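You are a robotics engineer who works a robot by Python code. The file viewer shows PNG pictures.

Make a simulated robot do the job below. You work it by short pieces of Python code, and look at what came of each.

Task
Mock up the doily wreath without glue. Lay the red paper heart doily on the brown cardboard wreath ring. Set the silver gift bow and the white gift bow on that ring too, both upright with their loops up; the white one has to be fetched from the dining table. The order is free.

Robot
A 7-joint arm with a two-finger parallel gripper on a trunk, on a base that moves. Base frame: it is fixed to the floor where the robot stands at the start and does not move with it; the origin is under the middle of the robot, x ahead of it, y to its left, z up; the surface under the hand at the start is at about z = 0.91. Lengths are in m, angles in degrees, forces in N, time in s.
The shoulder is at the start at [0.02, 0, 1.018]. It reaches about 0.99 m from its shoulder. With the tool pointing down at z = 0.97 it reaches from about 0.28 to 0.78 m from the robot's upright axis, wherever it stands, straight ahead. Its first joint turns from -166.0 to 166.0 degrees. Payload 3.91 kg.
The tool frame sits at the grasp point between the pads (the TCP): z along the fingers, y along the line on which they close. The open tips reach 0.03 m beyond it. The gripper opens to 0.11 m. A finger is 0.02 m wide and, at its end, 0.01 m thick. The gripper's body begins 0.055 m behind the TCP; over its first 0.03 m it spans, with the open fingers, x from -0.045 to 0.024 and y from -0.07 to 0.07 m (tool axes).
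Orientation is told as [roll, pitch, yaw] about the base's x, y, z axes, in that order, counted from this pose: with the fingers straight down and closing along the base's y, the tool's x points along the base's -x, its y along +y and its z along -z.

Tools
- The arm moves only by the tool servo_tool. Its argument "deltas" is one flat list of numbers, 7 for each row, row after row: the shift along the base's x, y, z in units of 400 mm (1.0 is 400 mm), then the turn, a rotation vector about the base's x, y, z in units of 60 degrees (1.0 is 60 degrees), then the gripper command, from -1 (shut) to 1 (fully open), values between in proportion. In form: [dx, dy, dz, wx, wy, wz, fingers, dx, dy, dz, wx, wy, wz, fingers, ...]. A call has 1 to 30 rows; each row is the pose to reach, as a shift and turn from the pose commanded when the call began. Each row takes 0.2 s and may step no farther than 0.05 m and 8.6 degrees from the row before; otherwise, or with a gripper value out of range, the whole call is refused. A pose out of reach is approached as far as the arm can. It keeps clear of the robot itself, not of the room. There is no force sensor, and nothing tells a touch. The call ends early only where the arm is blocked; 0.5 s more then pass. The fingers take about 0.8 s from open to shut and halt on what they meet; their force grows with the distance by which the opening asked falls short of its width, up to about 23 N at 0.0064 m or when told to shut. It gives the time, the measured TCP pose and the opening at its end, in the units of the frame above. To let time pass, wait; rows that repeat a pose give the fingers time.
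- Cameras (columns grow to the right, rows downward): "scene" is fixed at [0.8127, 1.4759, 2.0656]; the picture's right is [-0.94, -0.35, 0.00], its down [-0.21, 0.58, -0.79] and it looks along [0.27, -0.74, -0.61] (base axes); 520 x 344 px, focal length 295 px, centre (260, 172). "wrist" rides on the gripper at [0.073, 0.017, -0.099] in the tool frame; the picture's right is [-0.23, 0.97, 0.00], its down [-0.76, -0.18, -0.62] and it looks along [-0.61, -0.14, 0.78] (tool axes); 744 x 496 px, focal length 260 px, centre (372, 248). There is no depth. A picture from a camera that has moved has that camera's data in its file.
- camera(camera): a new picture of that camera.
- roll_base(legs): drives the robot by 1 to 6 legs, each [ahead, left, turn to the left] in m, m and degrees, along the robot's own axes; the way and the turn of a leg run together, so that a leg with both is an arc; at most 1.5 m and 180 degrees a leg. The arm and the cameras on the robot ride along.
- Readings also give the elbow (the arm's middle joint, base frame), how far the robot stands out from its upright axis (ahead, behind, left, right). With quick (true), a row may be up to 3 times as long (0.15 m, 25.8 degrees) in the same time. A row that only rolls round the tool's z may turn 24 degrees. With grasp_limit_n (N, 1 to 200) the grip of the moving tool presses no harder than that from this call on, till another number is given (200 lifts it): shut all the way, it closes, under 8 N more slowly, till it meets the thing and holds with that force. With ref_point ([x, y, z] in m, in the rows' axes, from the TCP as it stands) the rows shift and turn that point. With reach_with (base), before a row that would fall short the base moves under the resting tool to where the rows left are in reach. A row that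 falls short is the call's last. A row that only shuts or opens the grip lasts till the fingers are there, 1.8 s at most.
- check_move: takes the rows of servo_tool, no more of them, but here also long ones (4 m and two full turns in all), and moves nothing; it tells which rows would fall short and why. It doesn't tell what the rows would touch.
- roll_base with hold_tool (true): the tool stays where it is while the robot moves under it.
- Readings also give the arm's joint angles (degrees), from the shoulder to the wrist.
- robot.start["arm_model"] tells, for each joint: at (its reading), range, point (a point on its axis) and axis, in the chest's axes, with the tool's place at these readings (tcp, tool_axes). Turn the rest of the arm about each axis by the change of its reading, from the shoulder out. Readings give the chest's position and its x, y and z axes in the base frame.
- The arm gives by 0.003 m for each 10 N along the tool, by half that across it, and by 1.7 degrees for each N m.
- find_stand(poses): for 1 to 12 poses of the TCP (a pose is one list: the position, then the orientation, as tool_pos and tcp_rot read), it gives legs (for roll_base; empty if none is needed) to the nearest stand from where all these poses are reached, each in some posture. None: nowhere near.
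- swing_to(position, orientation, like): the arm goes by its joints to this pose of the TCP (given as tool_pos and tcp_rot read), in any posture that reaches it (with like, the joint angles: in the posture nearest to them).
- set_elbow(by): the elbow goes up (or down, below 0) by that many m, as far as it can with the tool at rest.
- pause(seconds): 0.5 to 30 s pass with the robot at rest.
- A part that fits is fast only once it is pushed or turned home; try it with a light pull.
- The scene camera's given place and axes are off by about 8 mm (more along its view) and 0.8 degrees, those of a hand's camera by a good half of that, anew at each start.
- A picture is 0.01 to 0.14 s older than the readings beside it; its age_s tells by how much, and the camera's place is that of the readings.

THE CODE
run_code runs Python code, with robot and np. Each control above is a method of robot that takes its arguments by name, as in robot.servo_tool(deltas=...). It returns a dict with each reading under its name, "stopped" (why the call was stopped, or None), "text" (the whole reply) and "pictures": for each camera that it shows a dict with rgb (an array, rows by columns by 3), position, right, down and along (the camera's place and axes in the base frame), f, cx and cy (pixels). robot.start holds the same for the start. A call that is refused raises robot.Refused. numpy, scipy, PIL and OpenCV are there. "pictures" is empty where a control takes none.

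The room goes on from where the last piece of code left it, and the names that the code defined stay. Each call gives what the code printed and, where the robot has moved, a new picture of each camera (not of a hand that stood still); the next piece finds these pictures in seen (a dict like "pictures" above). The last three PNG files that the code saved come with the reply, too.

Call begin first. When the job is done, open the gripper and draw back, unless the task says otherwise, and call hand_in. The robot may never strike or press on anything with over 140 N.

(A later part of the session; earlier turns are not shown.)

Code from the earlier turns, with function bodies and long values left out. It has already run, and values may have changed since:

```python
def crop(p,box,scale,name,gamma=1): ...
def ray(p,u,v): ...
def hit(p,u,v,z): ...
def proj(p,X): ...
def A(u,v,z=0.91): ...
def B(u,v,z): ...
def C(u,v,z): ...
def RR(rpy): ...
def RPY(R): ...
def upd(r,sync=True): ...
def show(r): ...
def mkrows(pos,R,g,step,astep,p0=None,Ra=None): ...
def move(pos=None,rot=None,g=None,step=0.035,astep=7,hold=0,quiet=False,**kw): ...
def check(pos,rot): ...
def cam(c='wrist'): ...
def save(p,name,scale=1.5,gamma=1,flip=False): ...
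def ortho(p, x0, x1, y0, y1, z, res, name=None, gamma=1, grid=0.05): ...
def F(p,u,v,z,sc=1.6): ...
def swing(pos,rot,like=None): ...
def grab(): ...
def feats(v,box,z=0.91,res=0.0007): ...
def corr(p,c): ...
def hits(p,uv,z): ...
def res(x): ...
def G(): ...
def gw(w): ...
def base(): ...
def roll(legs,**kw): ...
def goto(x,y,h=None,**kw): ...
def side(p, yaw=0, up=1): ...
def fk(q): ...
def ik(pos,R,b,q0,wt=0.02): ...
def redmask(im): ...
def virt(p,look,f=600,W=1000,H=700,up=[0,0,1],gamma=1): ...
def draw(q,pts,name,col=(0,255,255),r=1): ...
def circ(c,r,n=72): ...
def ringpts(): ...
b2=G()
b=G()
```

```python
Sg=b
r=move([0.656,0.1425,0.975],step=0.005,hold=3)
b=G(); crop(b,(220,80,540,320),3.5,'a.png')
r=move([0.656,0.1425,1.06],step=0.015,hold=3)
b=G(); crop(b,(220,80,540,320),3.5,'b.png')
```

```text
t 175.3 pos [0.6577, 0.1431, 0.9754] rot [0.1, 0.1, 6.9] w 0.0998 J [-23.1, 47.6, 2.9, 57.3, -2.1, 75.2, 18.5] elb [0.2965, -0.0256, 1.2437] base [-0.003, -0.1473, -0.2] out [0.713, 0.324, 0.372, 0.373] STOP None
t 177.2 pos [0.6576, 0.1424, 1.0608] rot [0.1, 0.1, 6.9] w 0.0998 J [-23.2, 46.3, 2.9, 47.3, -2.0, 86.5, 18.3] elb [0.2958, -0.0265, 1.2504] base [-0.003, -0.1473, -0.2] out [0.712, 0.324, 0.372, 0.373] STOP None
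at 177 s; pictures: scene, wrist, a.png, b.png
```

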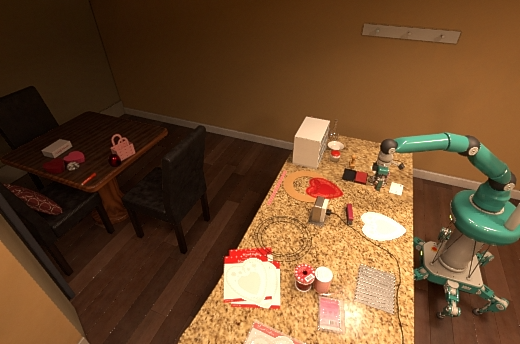

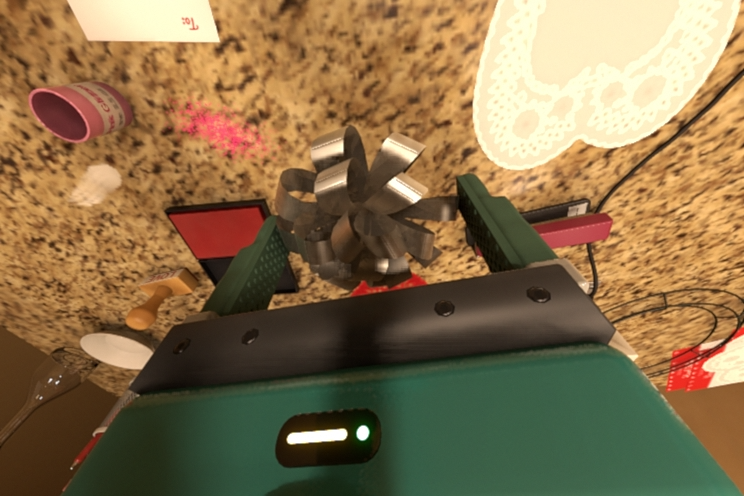

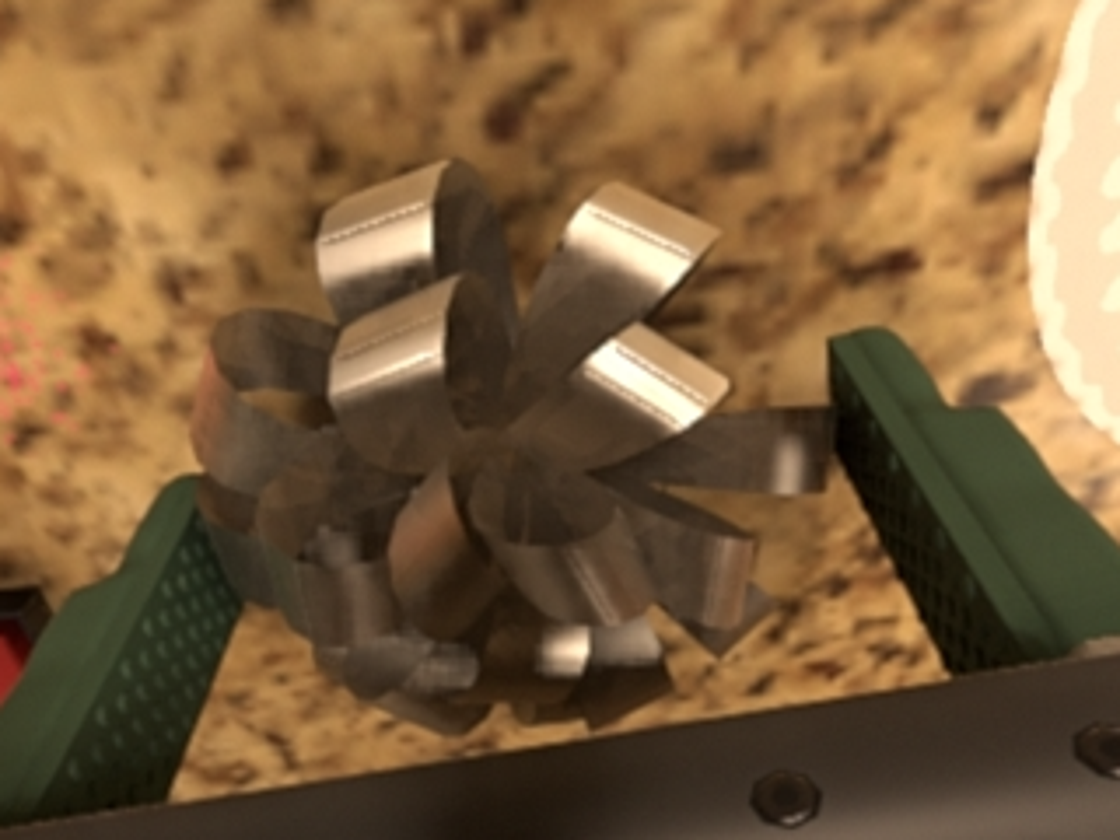

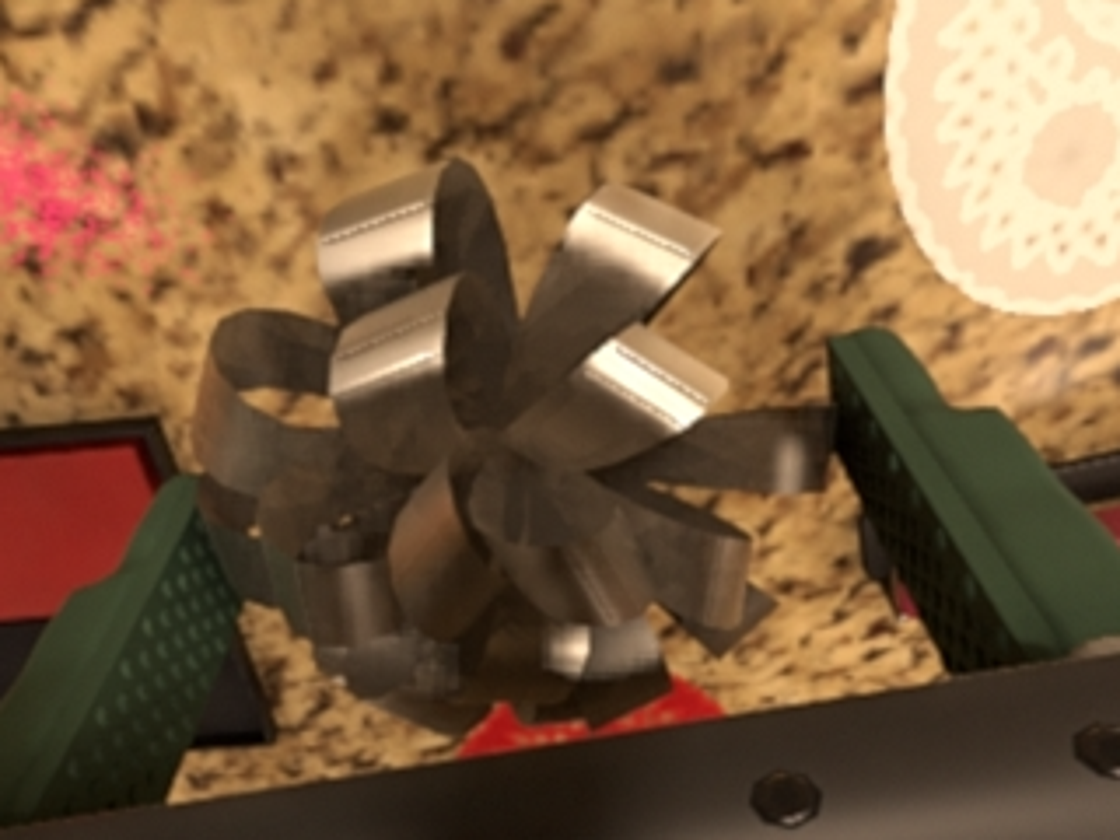

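```python
r=move([0.60,0.10,1.18],[0,0,7],step=0.025)
r=move([0.42,-0.147,1.22],[0,0,0],step=0.025)
r=goto(-0.15,-0.147)
r=goto(-0.15,1.0)
print(r['gripper_width'])
r=goto(-0.15,2.05)
b=G(); save(b,'a.png',1.4,0.8,True)
```

```text
t 178.8 pos [0.6007, 0.1003, 1.1792] rot [0.1, 0.1, 6.8] w 0.0998 J [-21.5, 32.9, 3.0, 52.8, -1.5, 94.5, 16.9] elb [0.2424, -0.059, 1.316] base [-0.0029, -0.1473, -0.2] out [0.656, 0.324, 0.372, 0.373] STOP None
t 181.9 pos [0.4208, -0.1468, 1.2189] rot [0.1, 0.1, 0.1] w 0.0998 J [-6.7, -5.4, -5.8, 97.5, -0.5, 87.9, 0.8] elb [0.0205, -0.1529, 1.399] base [-0.0029, -0.1472, -0.2] out [0.47, 0.324, 0.372, 0.373] STOP None
t 185.0 pos [0.2734, -0.146, 1.2197] rot [0.0, 0.1, 0.1] w 0.0998 J [-6.7, -5.3, -5.8, 97.4, -0.5, 88.0, 0.8] elb [-0.1268, -0.1526, 1.3994] base [-0.1507, -0.1508, 0.0] out [0.47, 0.323, 0.373, 0.372] STOP None
t 199.9 pos [0.2882, 1.0072, 1.2184] rot [-0.1, 0.1, -1.2] w 0.0998 J [-6.7, -5.3, -5.8, 97.4, -0.5, 88.1, 0.8] elb [-0.1128, 1.0081, 1.3976] base [-0.1373, 1.0155, -0.8] out [0.47, 0.319, 0.372, 0.371] STOP None
0.0998
t 213.4 pos [0.2869, 2.0347, 1.2198] rot [0.0, 0.1, -1.5] w 0.0998 J [-6.7, -5.3, -5.8, 97.3, -0.5, 88.1, 0.8] elb [-0.1135, 2.0399, 1.3988] base [-0.1385, 2.0459, -1.9] out [0.471, 0.34, 0.371, 0.373] STOP None
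at 213 s; pictures: scene, wrist, a.png
```

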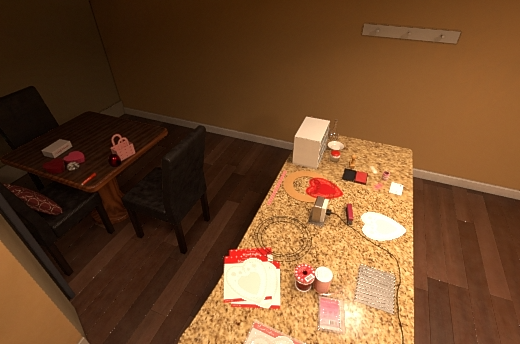

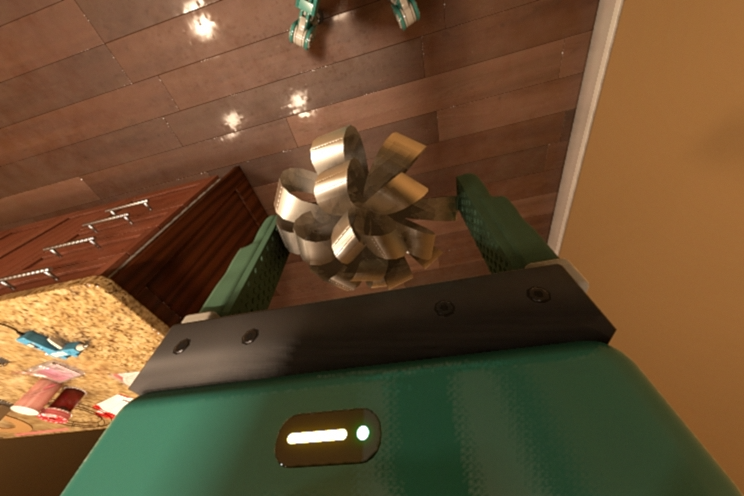

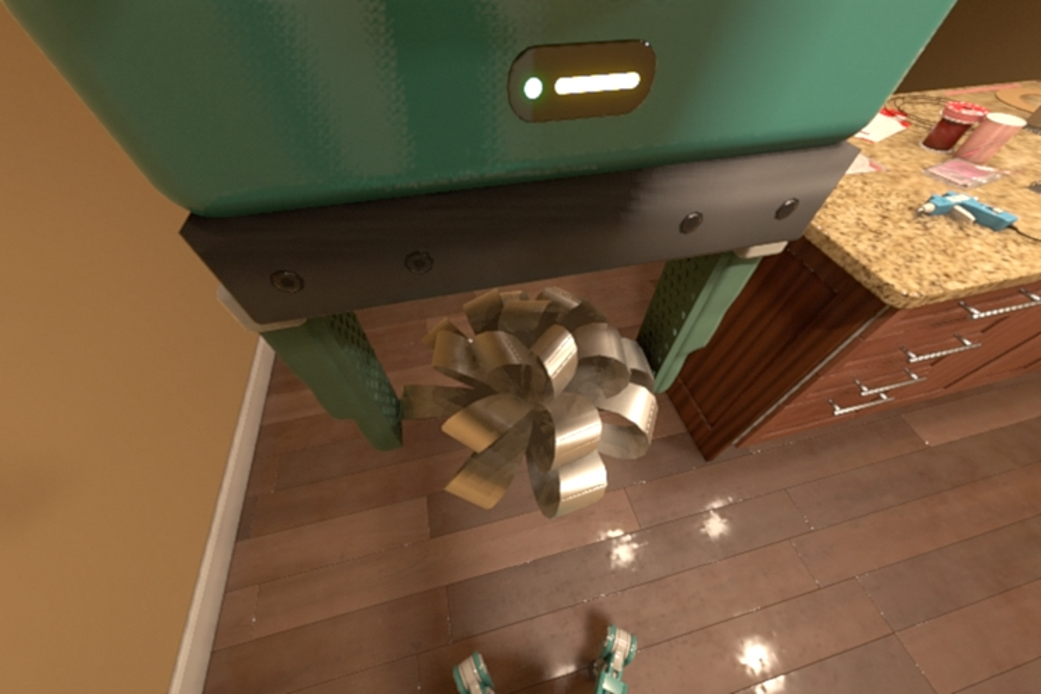

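```python
r=goto(1.15,2.10)
r=goto(1.15,2.10,-90)
r=goto(1.55,2.10)
b=G(); save(b,'a.png',1.4,0.7,True)
ortho(b,0.8,2.6,0.4,2.4,0.0,0.002,'b.png',0.7,grid=0.2)
```

```text
t 229.8 pos [1.5767, 2.0906, 1.2203] rot [-0.1, 0.1, -1.6] w 0.0998 J [-6.7, -5.4, -5.8, 97.3, -0.5, 88.1, 0.8] elb [1.1794, 2.0965, 1.4005] base [1.1512, 2.1033, -1.8] out [0.469, 0.328, 0.372, 0.372] STOP None
t 240.2 pos [1.1503, 1.6724, 1.2199] rot [-0.1, 0.1, -90.3] w 0.0998 J [-6.7, -5.4, -5.8, 97.4, -0.5, 88.1, 0.8] elb [1.1482, 2.0748, 1.3984] base [1.1531, 2.0978, -90.7] out [0.47, 0.341, 0.372, 0.368] STOP None
t 245.6 pos [1.5487, 1.6768, 1.2188] rot [-0.1, 0.1, -90.2] w 0.0998 J [-6.7, -5.3, -5.7, 97.4, -0.5, 88.0, 0.8] elb [1.5429, 2.0767, 1.3994] base [1.5457, 2.1023, -90.5] out [0.47, 0.325, 0.373, 0.372] STOP None
at 246 s; pictures: scene, wrist, a.png, b.png
```

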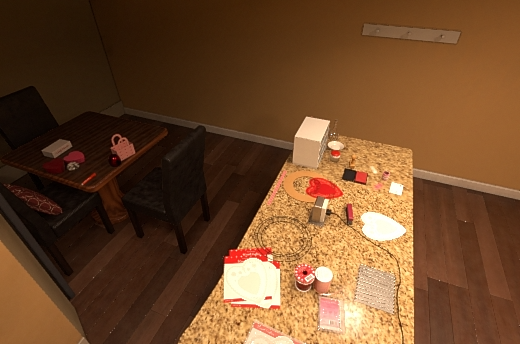

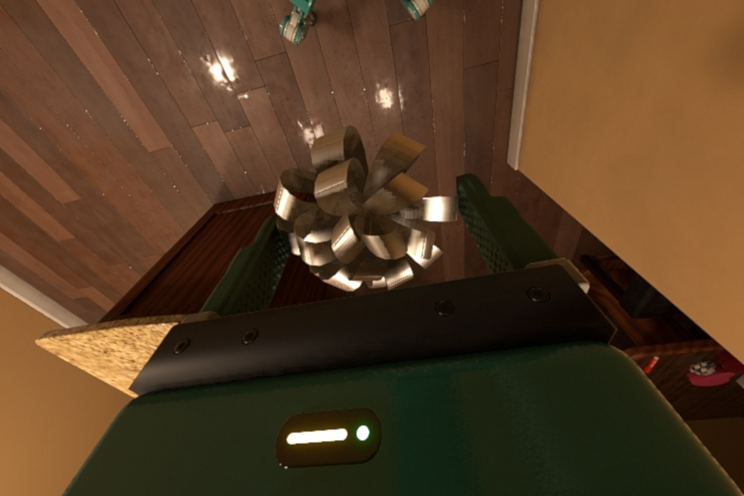

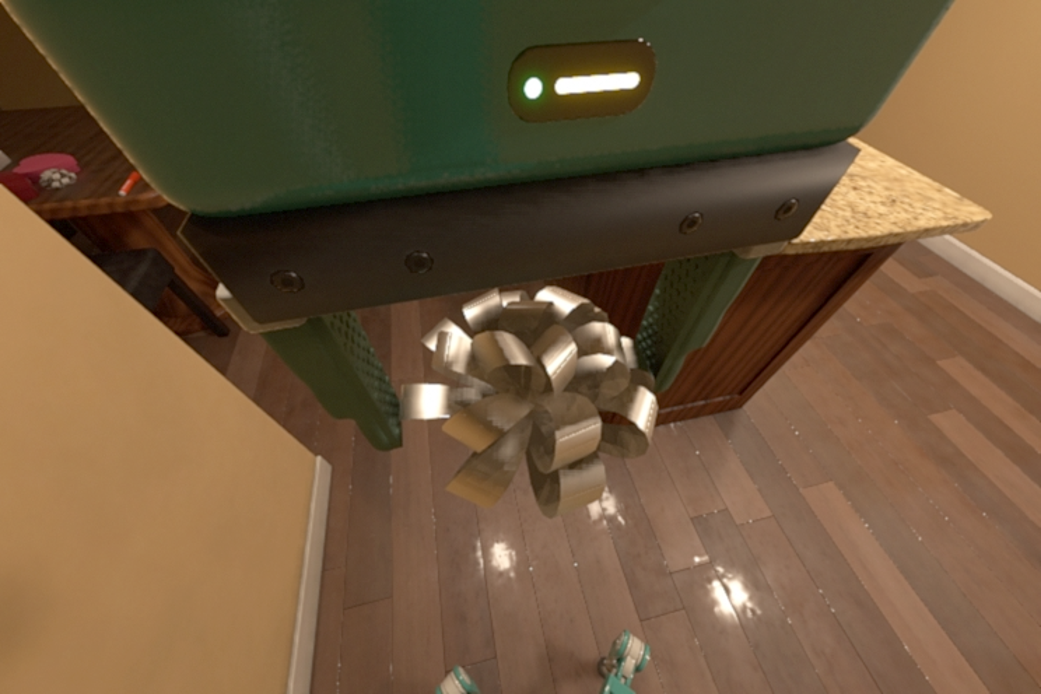

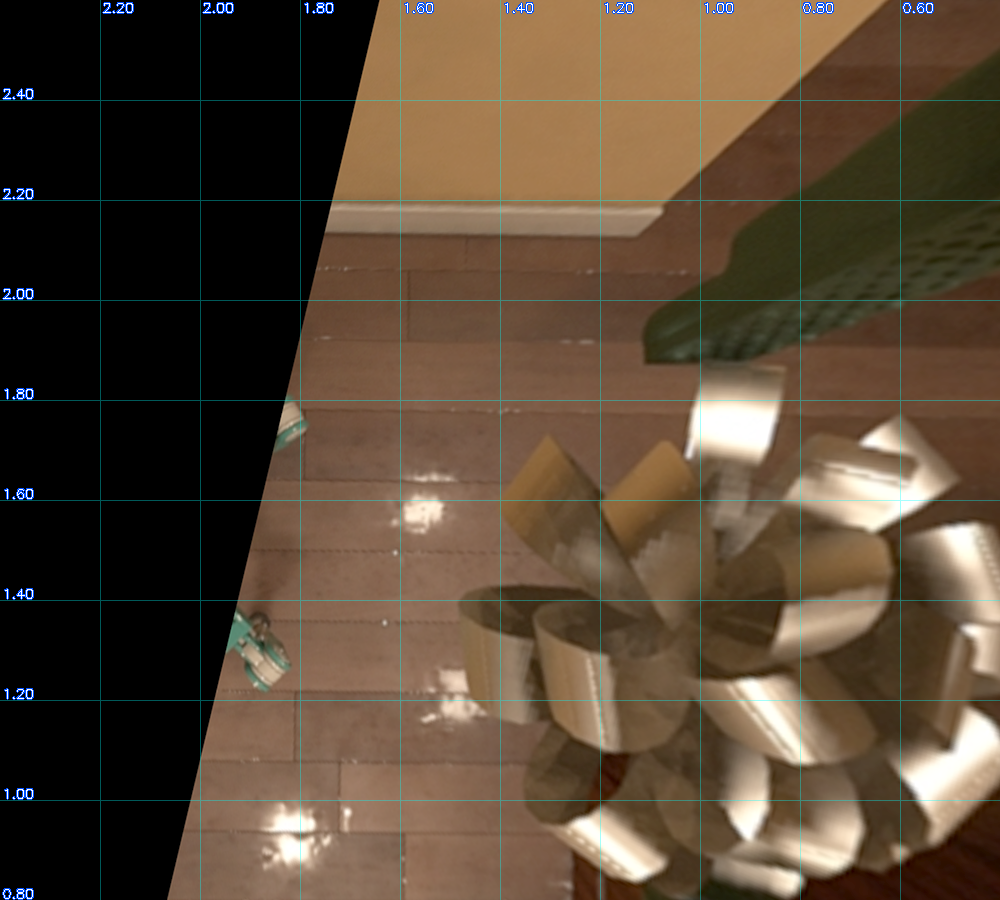

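```python
r=goto(1.665,2.05,-90)
r=goto(1.665,1.55,-90)
b=G(); ortho(b,0.8,2.8,-0.2,1.8,0.0,0.002,'a.png',0.7,grid=0.2)
r=goto(1.665,1.15,-90)
b=G(); ortho(b,1.0,3.0,-0.6,1.4,0.0,0.002,'b.png',0.6,grid=0.2)
save(b,'c.png',1.4,0.6,True)
```

```text
t 248.5 pos [1.6689, 1.6251, 1.2184] rot [0.0, 0.2, -89.7] w 0.0998 J [-6.7, -5.3, -5.7, 97.4, -0.5, 88.0, 0.9] elb [1.6593, 2.0206, 1.4004] base [1.6649, 2.0487, -89.8] out [0.471, 0.314, 0.372, 0.372] STOP None
t 255.7 pos [1.6656, 1.1249, 1.2201] rot [0.1, 0.0, -89.9] w 0.0998 J [-6.7, -5.3, -5.7, 97.4, -0.5, 88.0, 0.8] elb [1.6588, 1.5249, 1.3968] base [1.6629, 1.5521, -90.1] out [0.47, 0.33, 0.372, 0.372] STOP None
t 261.8 pos [1.6667, 0.7245, 1.2188] rot [0.1, 0.0, -89.9] w 0.0998 J [-6.7, -5.4, -5.7, 97.4, -0.5, 88.0, 0.8] elb [1.663, 1.1274, 1.3992] base [1.665, 1.1514, -90.1] out [0.47, 0.329, 0.372, 0.372] STOP None
at 262 s; pictures: scene, wrist, a.png, b.png, c.png
```

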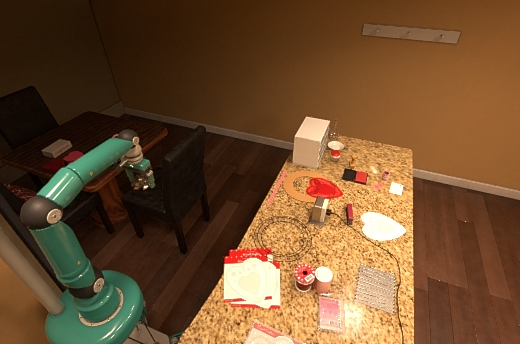

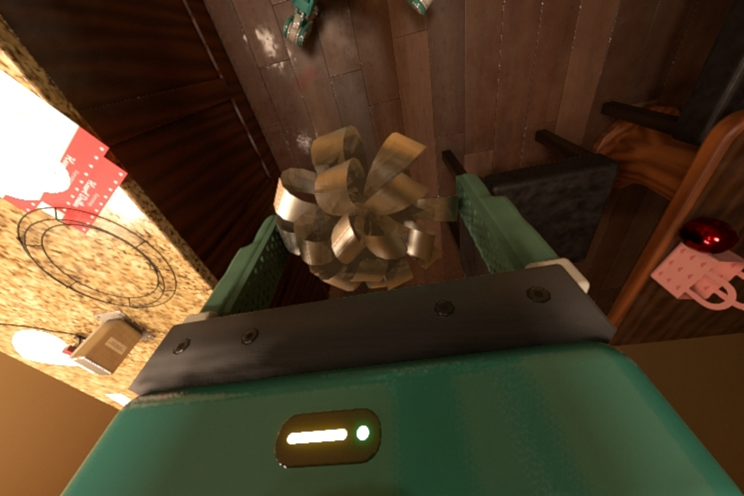

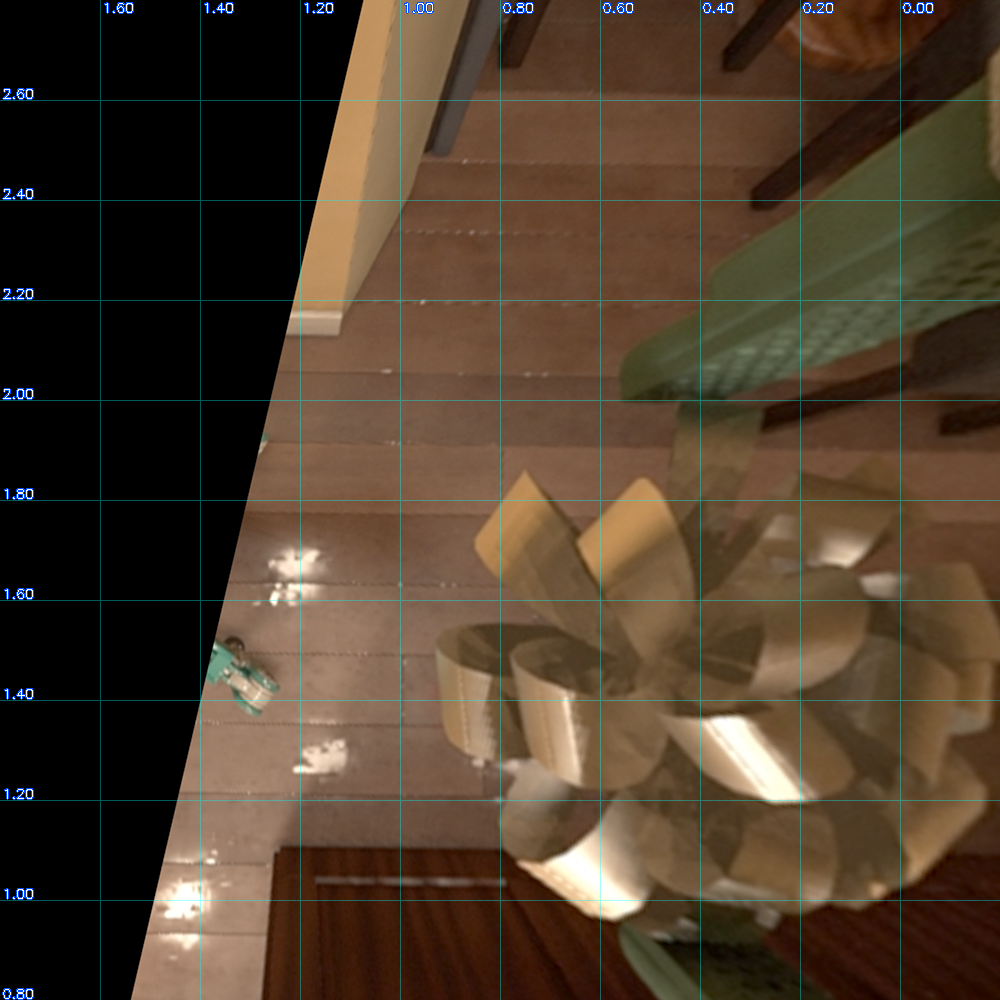

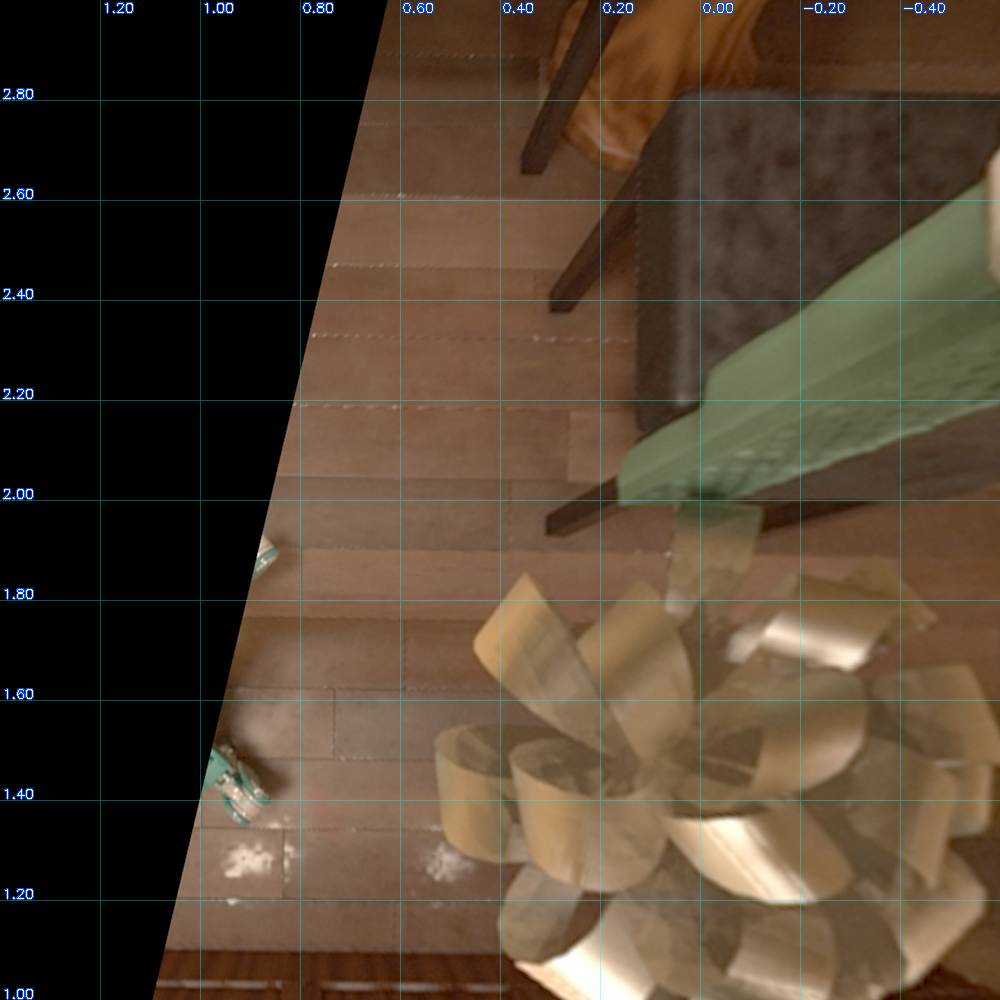

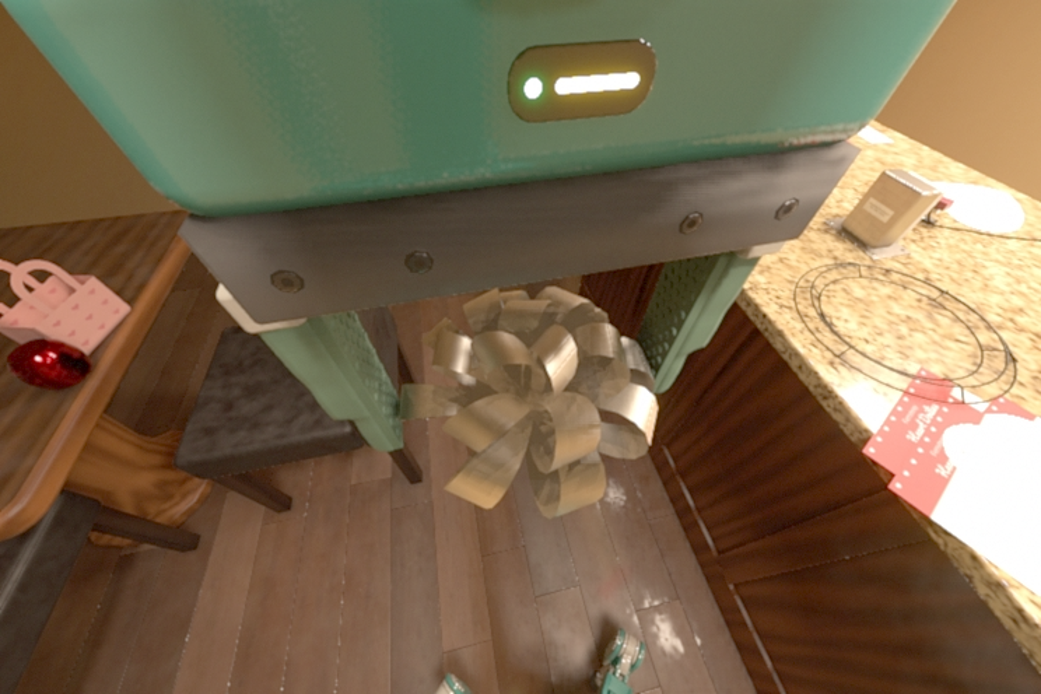

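```python
r=goto(1.57,0.68,-90)
check([1.14,0.20,1.15],[0,0,-90])
r=move([1.16,0.22,1.20],[0,0,-90],step=0.025)
r=move([1.12,0.15,1.10],[0,0,-90],step=0.02,hold=2)
b=G(); 
q=virt(b,[1.05,0.15,0.915],f=600,up=[0,-1,0]); draw(q,ringpts(),'a.png')
ortho(b,0.78,1.25,-0.08,0.36,0.9155,0.0005,'b.png')
```

```text
t 268.8 pos [1.5691, 0.2555, 1.22] rot [0.1, 0.1, -89.9] w 0.0998 J [-6.7, -5.4, -5.7, 97.4, -0.5, 88.1, 0.8] elb [1.567, 0.6566, 1.3985] base [1.5697, 0.6817, -90.3] out [0.471, 0.327, 0.373, 0.372] STOP None
every row is in reach
t 272.6 pos [1.1603, 0.2198, 1.2006] rot [0.2, 0.0, -89.9] w 0.0998 J [27.5, 28.0, -25.2, 60.0, 11.5, 94.4, -49.4] elb [1.4558, 0.4835, 1.3352] base [1.5697, 0.6817, -90.3] out [0.518, 0.327, 0.373, 0.47] STOP None
t 274.4 pos [1.1214, 0.1503, 1.1002] rot [0.1, 0.0, -90.0] w 0.0998 J [30.3, 42.3, -22.6, 51.1, 14.9, 89.1, -47.9] elb [1.412, 0.4256, 1.2766] base [1.5697, 0.6817, -90.3] out [0.588, 0.327, 0.373, 0.51] STOP None
at 274 s; pictures: scene, wrist, a.png, b.png
```

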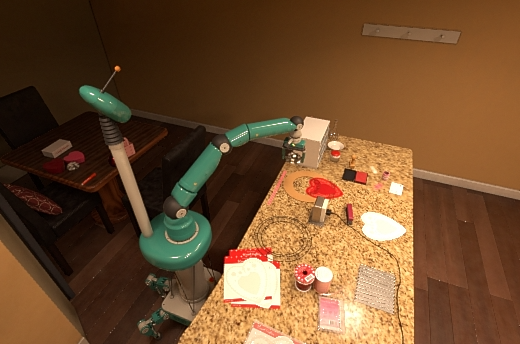

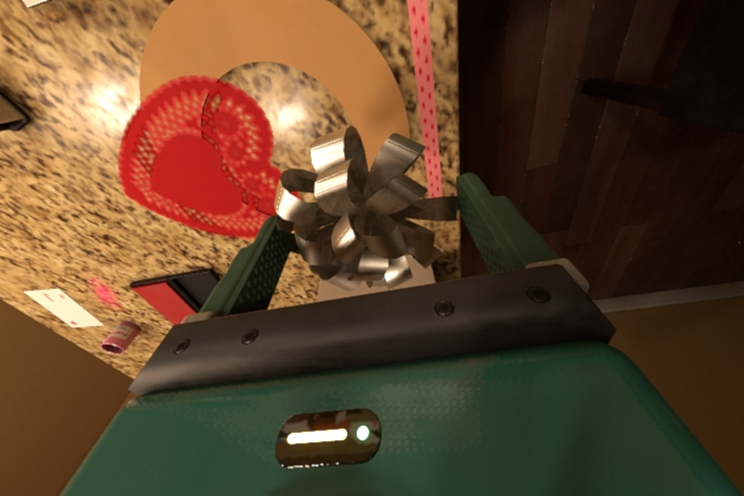

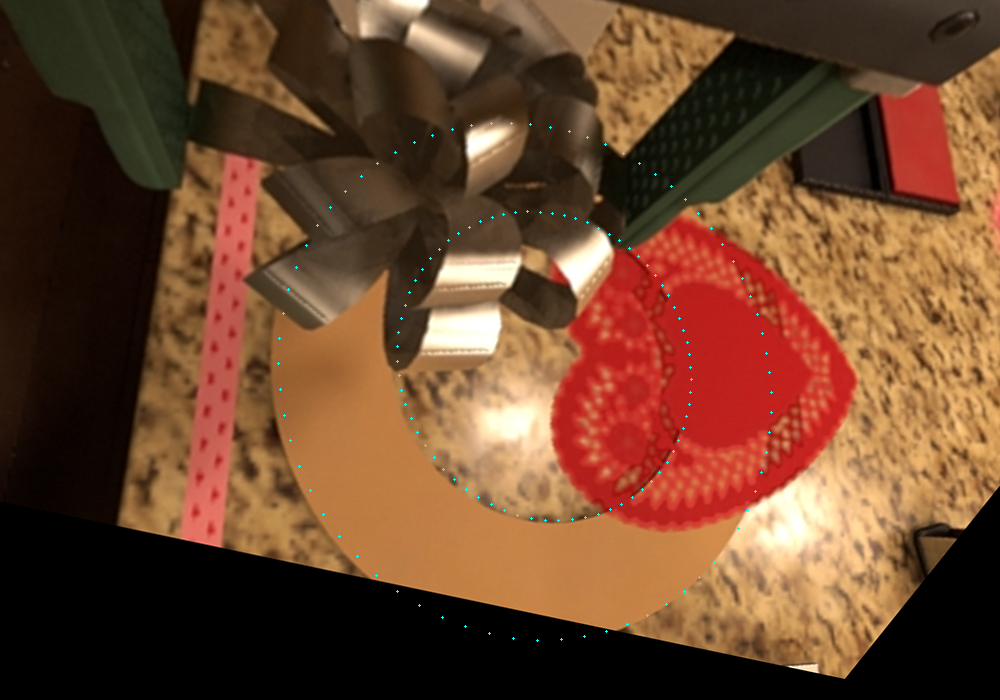

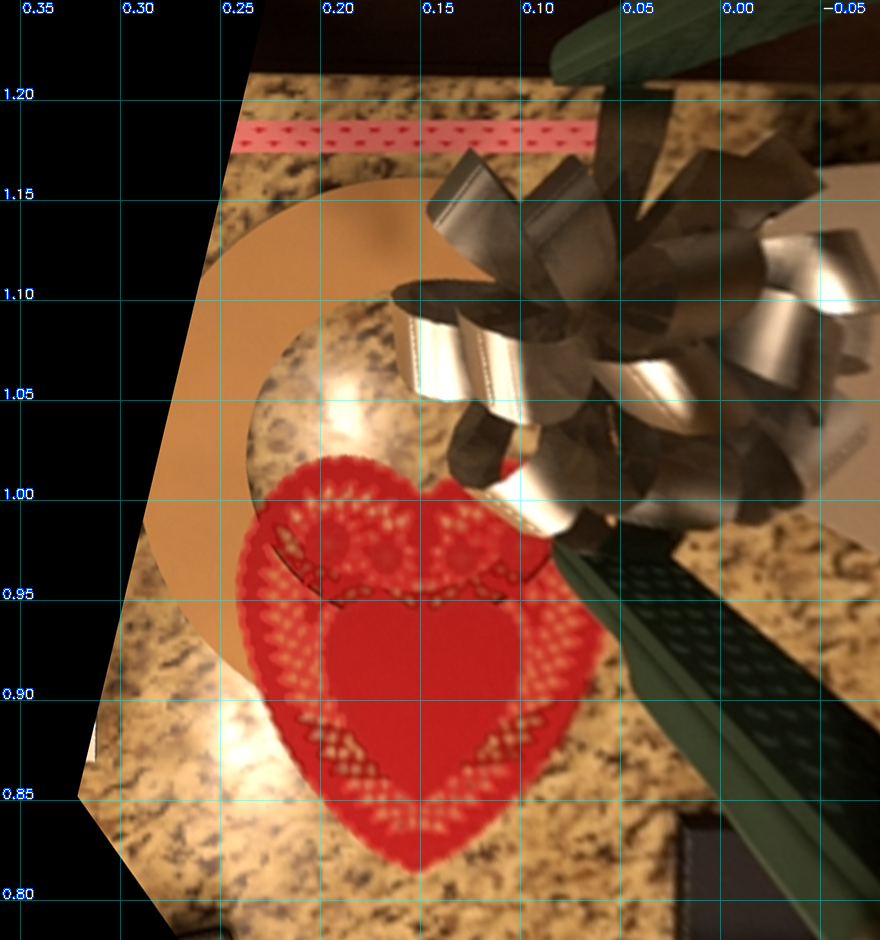

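```python
RC=np.array([1.022,0.152,0.9155])
r=move([1.105,0.0775,1.06],[0,0,-90],step=0.015)
r=move([1.105,0.0775,0.975],[0,0,-90],step=0.012,hold=2)
b=G(); 
q=virt(b,[1.09,0.10,0.915],f=600,up=[0,-1,0]); draw(q,ringpts(),'a.png')
ortho(b,0.95,1.22,-0.05,0.25,0.9155,0.0004,'b.png')
crop(cam('scene'),(260,110,380,220),8,'c.png')
```

```text
t 276.9 pos [1.1052, 0.078, 1.0593] rot [0.0, 0.0, -89.9] w 0.0998 J [35.7, 65.1, -19.8, 13.4, 18.3, 102.2, -40.6] elb [1.3465, 0.3759, 1.1429] base [1.5697, 0.6817, -90.3] out [0.659, 0.327, 0.373, 0.525] STOP None
t 279.1 pos [1.1054, 0.0769, 0.9756] rot [0.1, 0.0, -89.9] w 0.0998 J [31.3, 59.1, -20.1, 38.3, 17.2, 84.6, -43.9] elb [1.3764, 0.3723, 1.1801] base [1.5697, 0.6817, -90.3] out [0.661, 0.327, 0.373, 0.525] STOP None
at 279 s; pictures: scene, wrist, a.png, b.png, c.png
```

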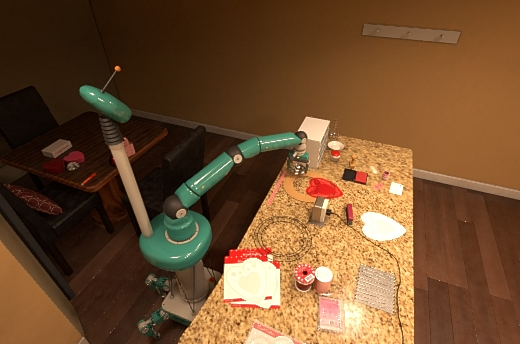

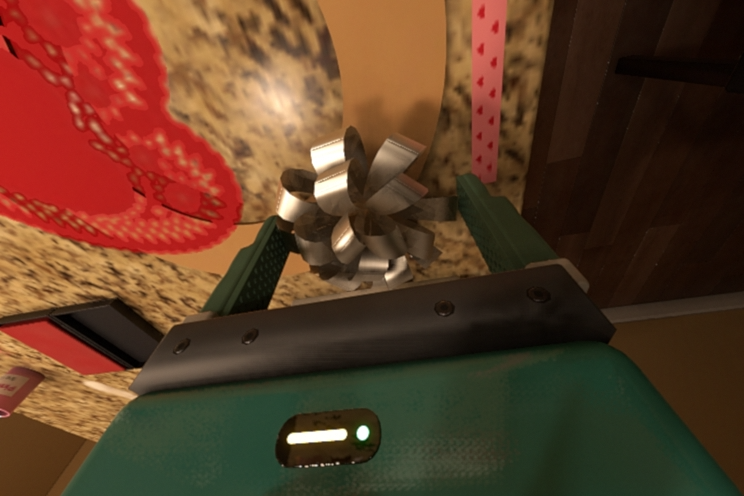

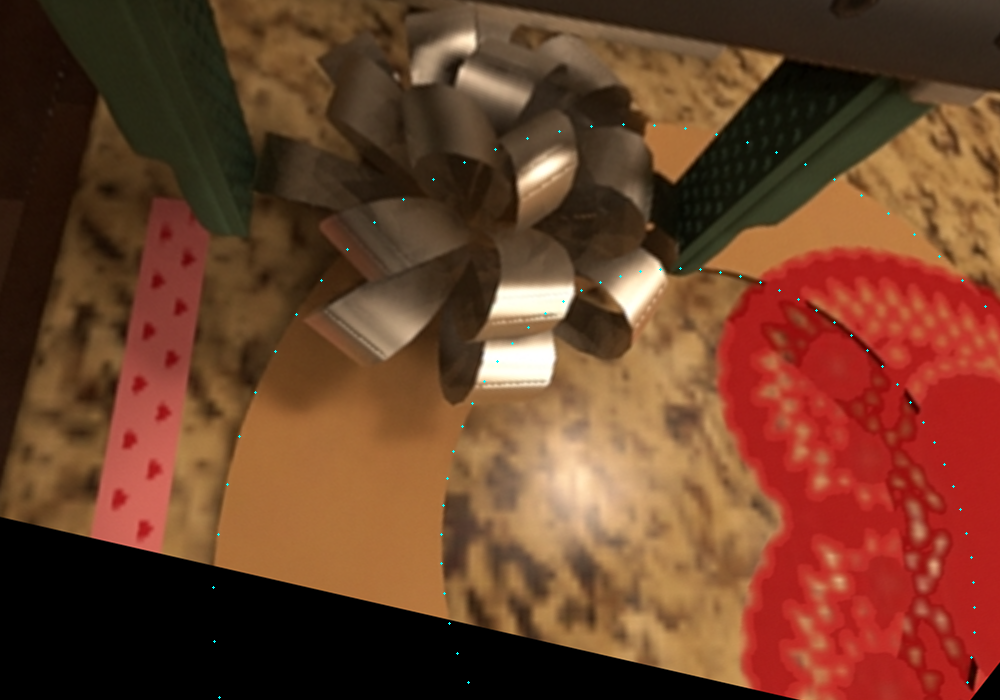

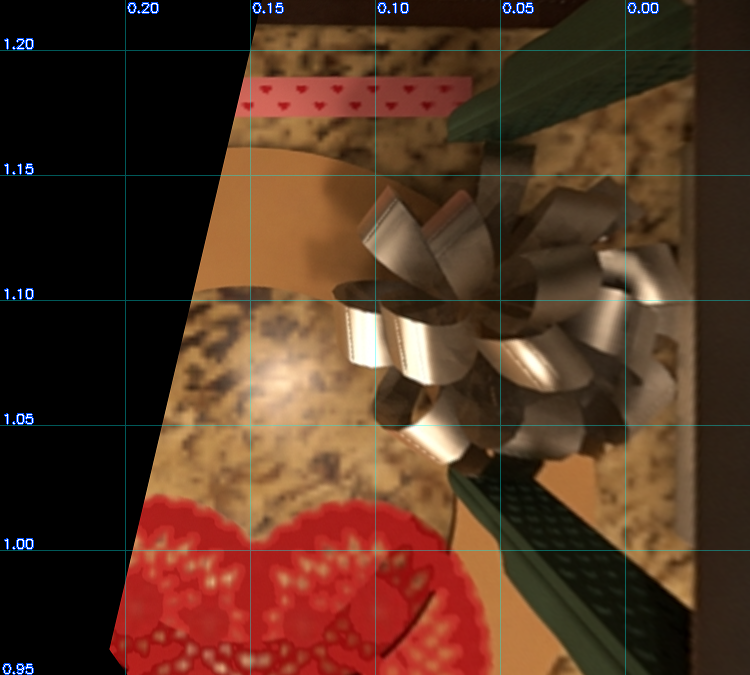

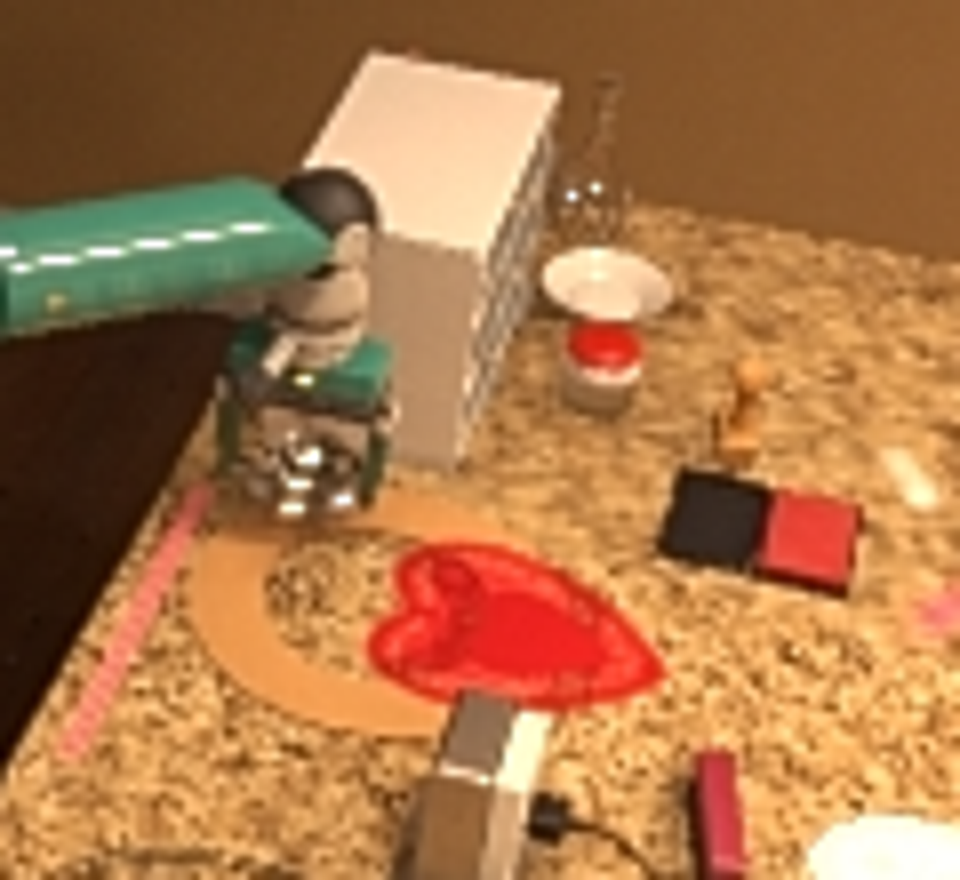

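```python
r=move([1.105,0.0775,0.956],step=0.005,hold=1)
r=move([1.105,0.0775,0.9495],step=0.002,hold=2)
b=G(); crop(b,(220,80,540,320),3.5,'a.png')
r=move(g=1,hold=3)
b=G(); crop(b,(220,80,540,320),3.5,'b.png')
r=move([1.105,0.0775,1.00],step=0.006,hold=1)
r=move([1.105,0.09,1.05],step=0.015,hold=1)
b=G(); ortho(b,0.95,1.22,-0.05,0.25,0.925,0.0004,'c.png')
```

```text
t 280.4 pos [1.1052, 0.077, 0.9561] rot [0.1, 0.0, -89.9] w 0.0998 J [31.1, 59.3, -20.0, 40.6, 17.2, 82.1, -44.2] elb [1.3788, 0.373, 1.1787] base [1.5697, 0.6817, -90.3] out [0.661, 0.327, 0.373, 0.525] STOP None
t 281.7 pos [1.1057, 0.0771, 0.9502] rot [0.1, 0.0, -89.9] w 0.0998 J [31.0, 59.4, -19.9, 41.3, 17.2, 81.3, -44.3] elb [1.3774, 0.3724, 1.1786] base [1.5697, 0.6817, -90.3] out [0.661, 0.327, 0.373, 0.525] STOP None
t 282.9 pos [1.1057, 0.077, 0.9502] rot [0.1, 0.0, -89.9] w 0.1098 J [31.0, 59.4, -19.9, 41.3, 17.2, 81.3, -44.3] elb [1.3774, 0.3724, 1.1786] base [1.5697, 0.6817, -90.3] out [0.661, 0.327, 0.373, 0.53] STOP None
t 285.4 pos [1.1064, 0.0772, 1.0012] rot [0.1, 0.0, -90.0] w 0.1098 J [32.1, 59.1, -19.7, 34.4, 16.7, 88.3, -43.3] elb [1.3686, 0.3756, 1.1796] base [1.5697, 0.6817, -90.3] out [0.661, 0.327, 0.373, 0.53] STOP None
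t 286.9 pos [1.1074, 0.0892, 1.0506] rot [0.1, 0.0, -89.9] w 0.1098 J [33.1, 56.8, -19.6, 31.3, 16.3, 93.4, -43.4] elb [1.3734, 0.3829, 1.1936] base [1.5697, 0.6817, -90.3] out [0.649, 0.327, 0.373, 0.529] STOP None
at 287 s; pictures: scene, wrist, a.png, b.png, c.png
```

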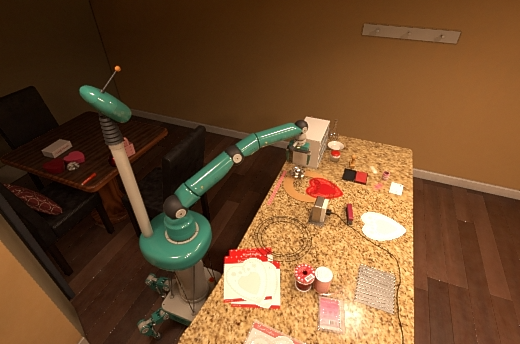

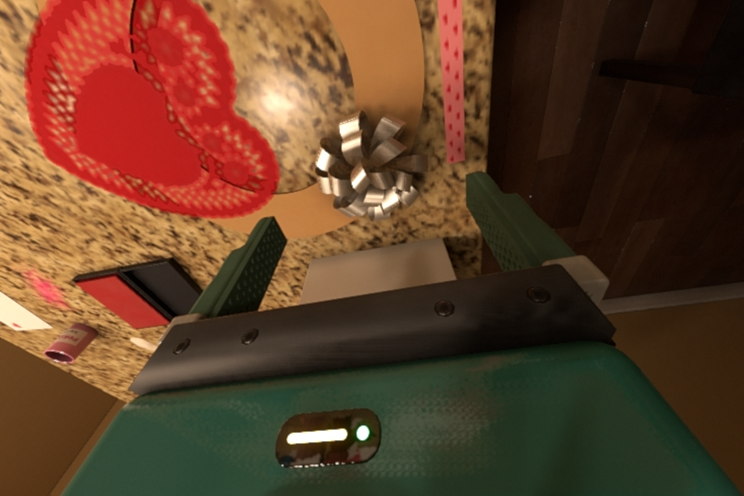

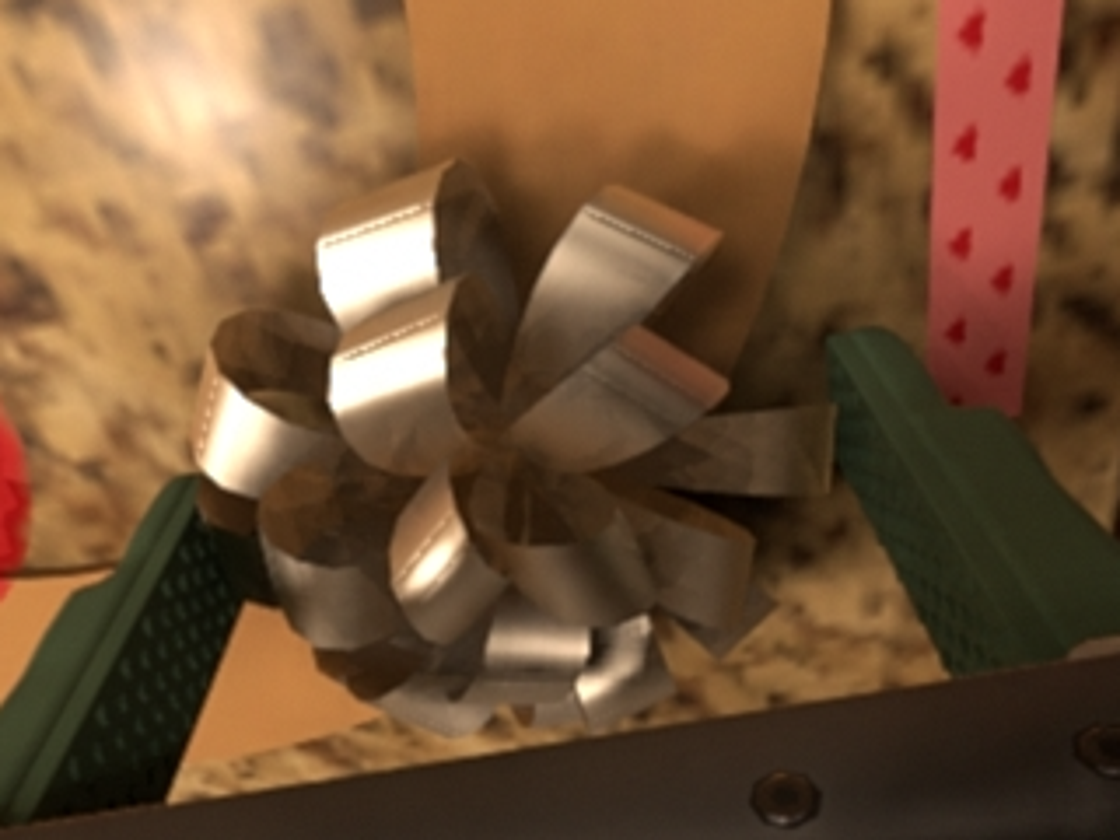

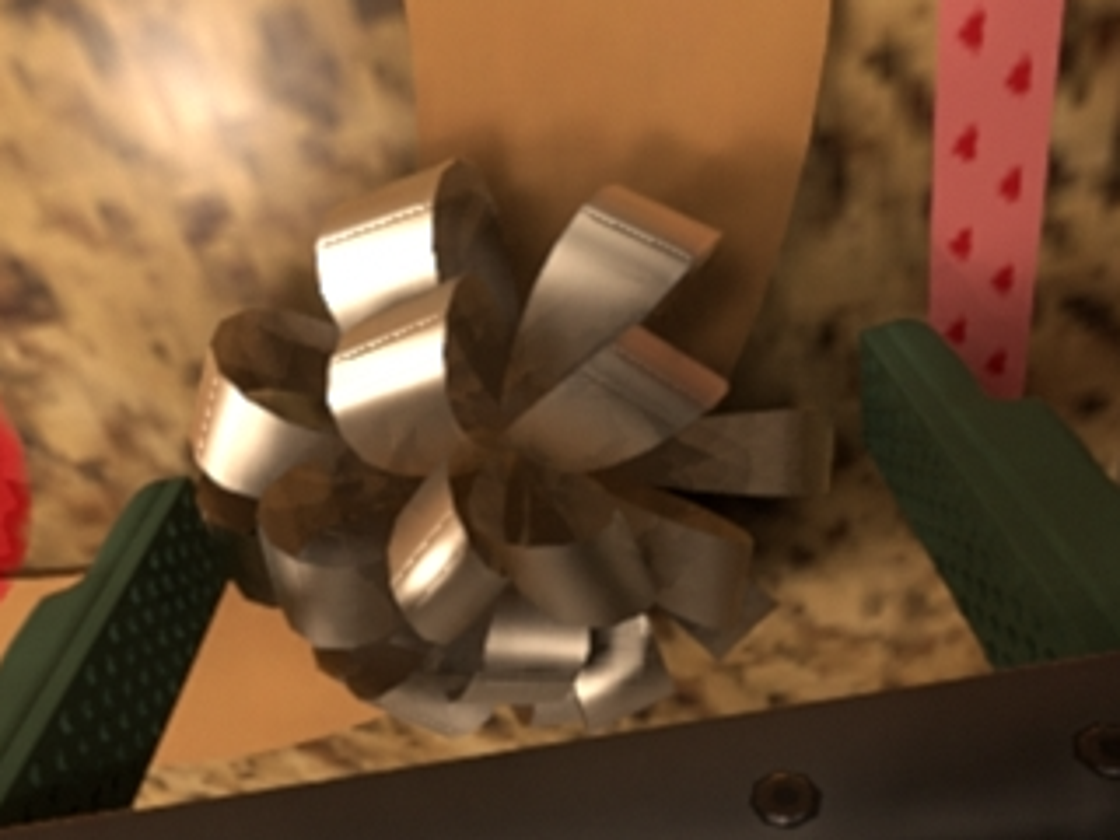

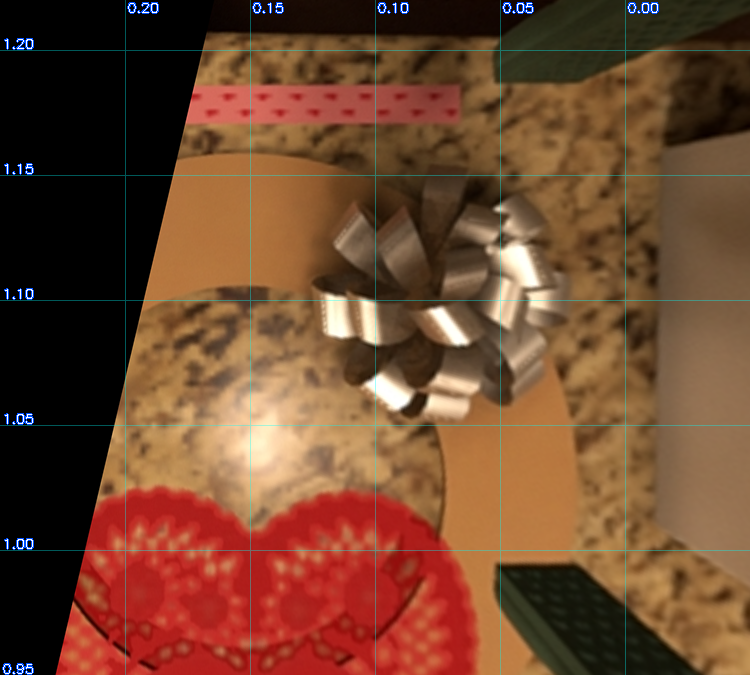

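```python
r=move([1.16,0.20,1.20],[0,0,-90],step=0.025)
r=move([1.40,0.28,1.30],[0,0,-90],step=0.035)
r=move([1.70,0.26,1.30],[0,0,-65],step=0.035)
r=move([1.98,0.48,1.30],[0,0,-20],step=0.035)
b=G(); T0=b; ortho(b,1.5,3.1,-0.2,1.4,0.0,0.0016,'a.png',0.6,grid=0.1)
r=move([2.25,0.50,1.25],[0,-20,-15],step=0.035)
b=G(); T1=b; ortho(b,2.3,3.1,-0.1,0.8,0.76,0.001,'b.png',0.7,grid=0.1)
save(b,'c.png',1.5,0.7,True)
```

```text
t 288.9 pos [1.1618, 0.2008, 1.1997] rot [0.1, 0.0, -89.9] w 0.1098 J [27.2, 30.5, -25.2, 56.2, 12.4, 95.7, -48.2] elb [1.4478, 0.4694, 1.3272] base [1.5697, 0.6817, -90.3] out [0.537, 0.327, 0.373, 0.474] STOP None
t 291.0 pos [1.4023, 0.2783, 1.2991] rot [0.0, 0.1, -90.0] w 0.1098 J [5.5, -1.7, -17.3, 82.1, -0.6, 99.7, -23.0] elb [1.5531, 0.6384, 1.399] base [1.5696, 0.6817, -90.4] out [0.454, 0.327, 0.373, 0.372] STOP None
t 293.2 pos [1.7014, 0.2609, 1.3011] rot [0.0, 0.2, -65.1] w 0.1098 J [-13.3, -0.7, 5.2, 80.9, 0.1, 100.0, -6.5] elb [1.5832, 0.6309, 1.3997] base [1.5696, 0.6817, -90.4] out [0.469, 0.327, 0.373, 0.372] STOP None
t 295.8 pos [1.9814, 0.4804, 1.2986] rot [-0.1, -0.2, -20.1] w 0.1098 J [-37.5, 4.2, 31.5, 76.2, -2.3, 100.2, -1.6] elb [1.6239, 0.6247, 1.3959] base [1.5696, 0.6817, -90.4] out [0.315, 0.327, 0.463, 0.372] STOP None
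t 297.8 pos [2.2509, 0.5009, 1.2505] rot [-0.1, -19.9, -15.4] w 0.1098 J [-64.6, 38.4, 32.5, 38.8, -24.0, 86.9, 9.9] elb [1.8149, 0.5647, 1.2948] base [1.5696, 0.6817, -90.4] out [0.315, 0.327, 0.719, 0.372] STOP None
at 298 s; pictures: scene, wrist, a.png, b.png, c.png
```

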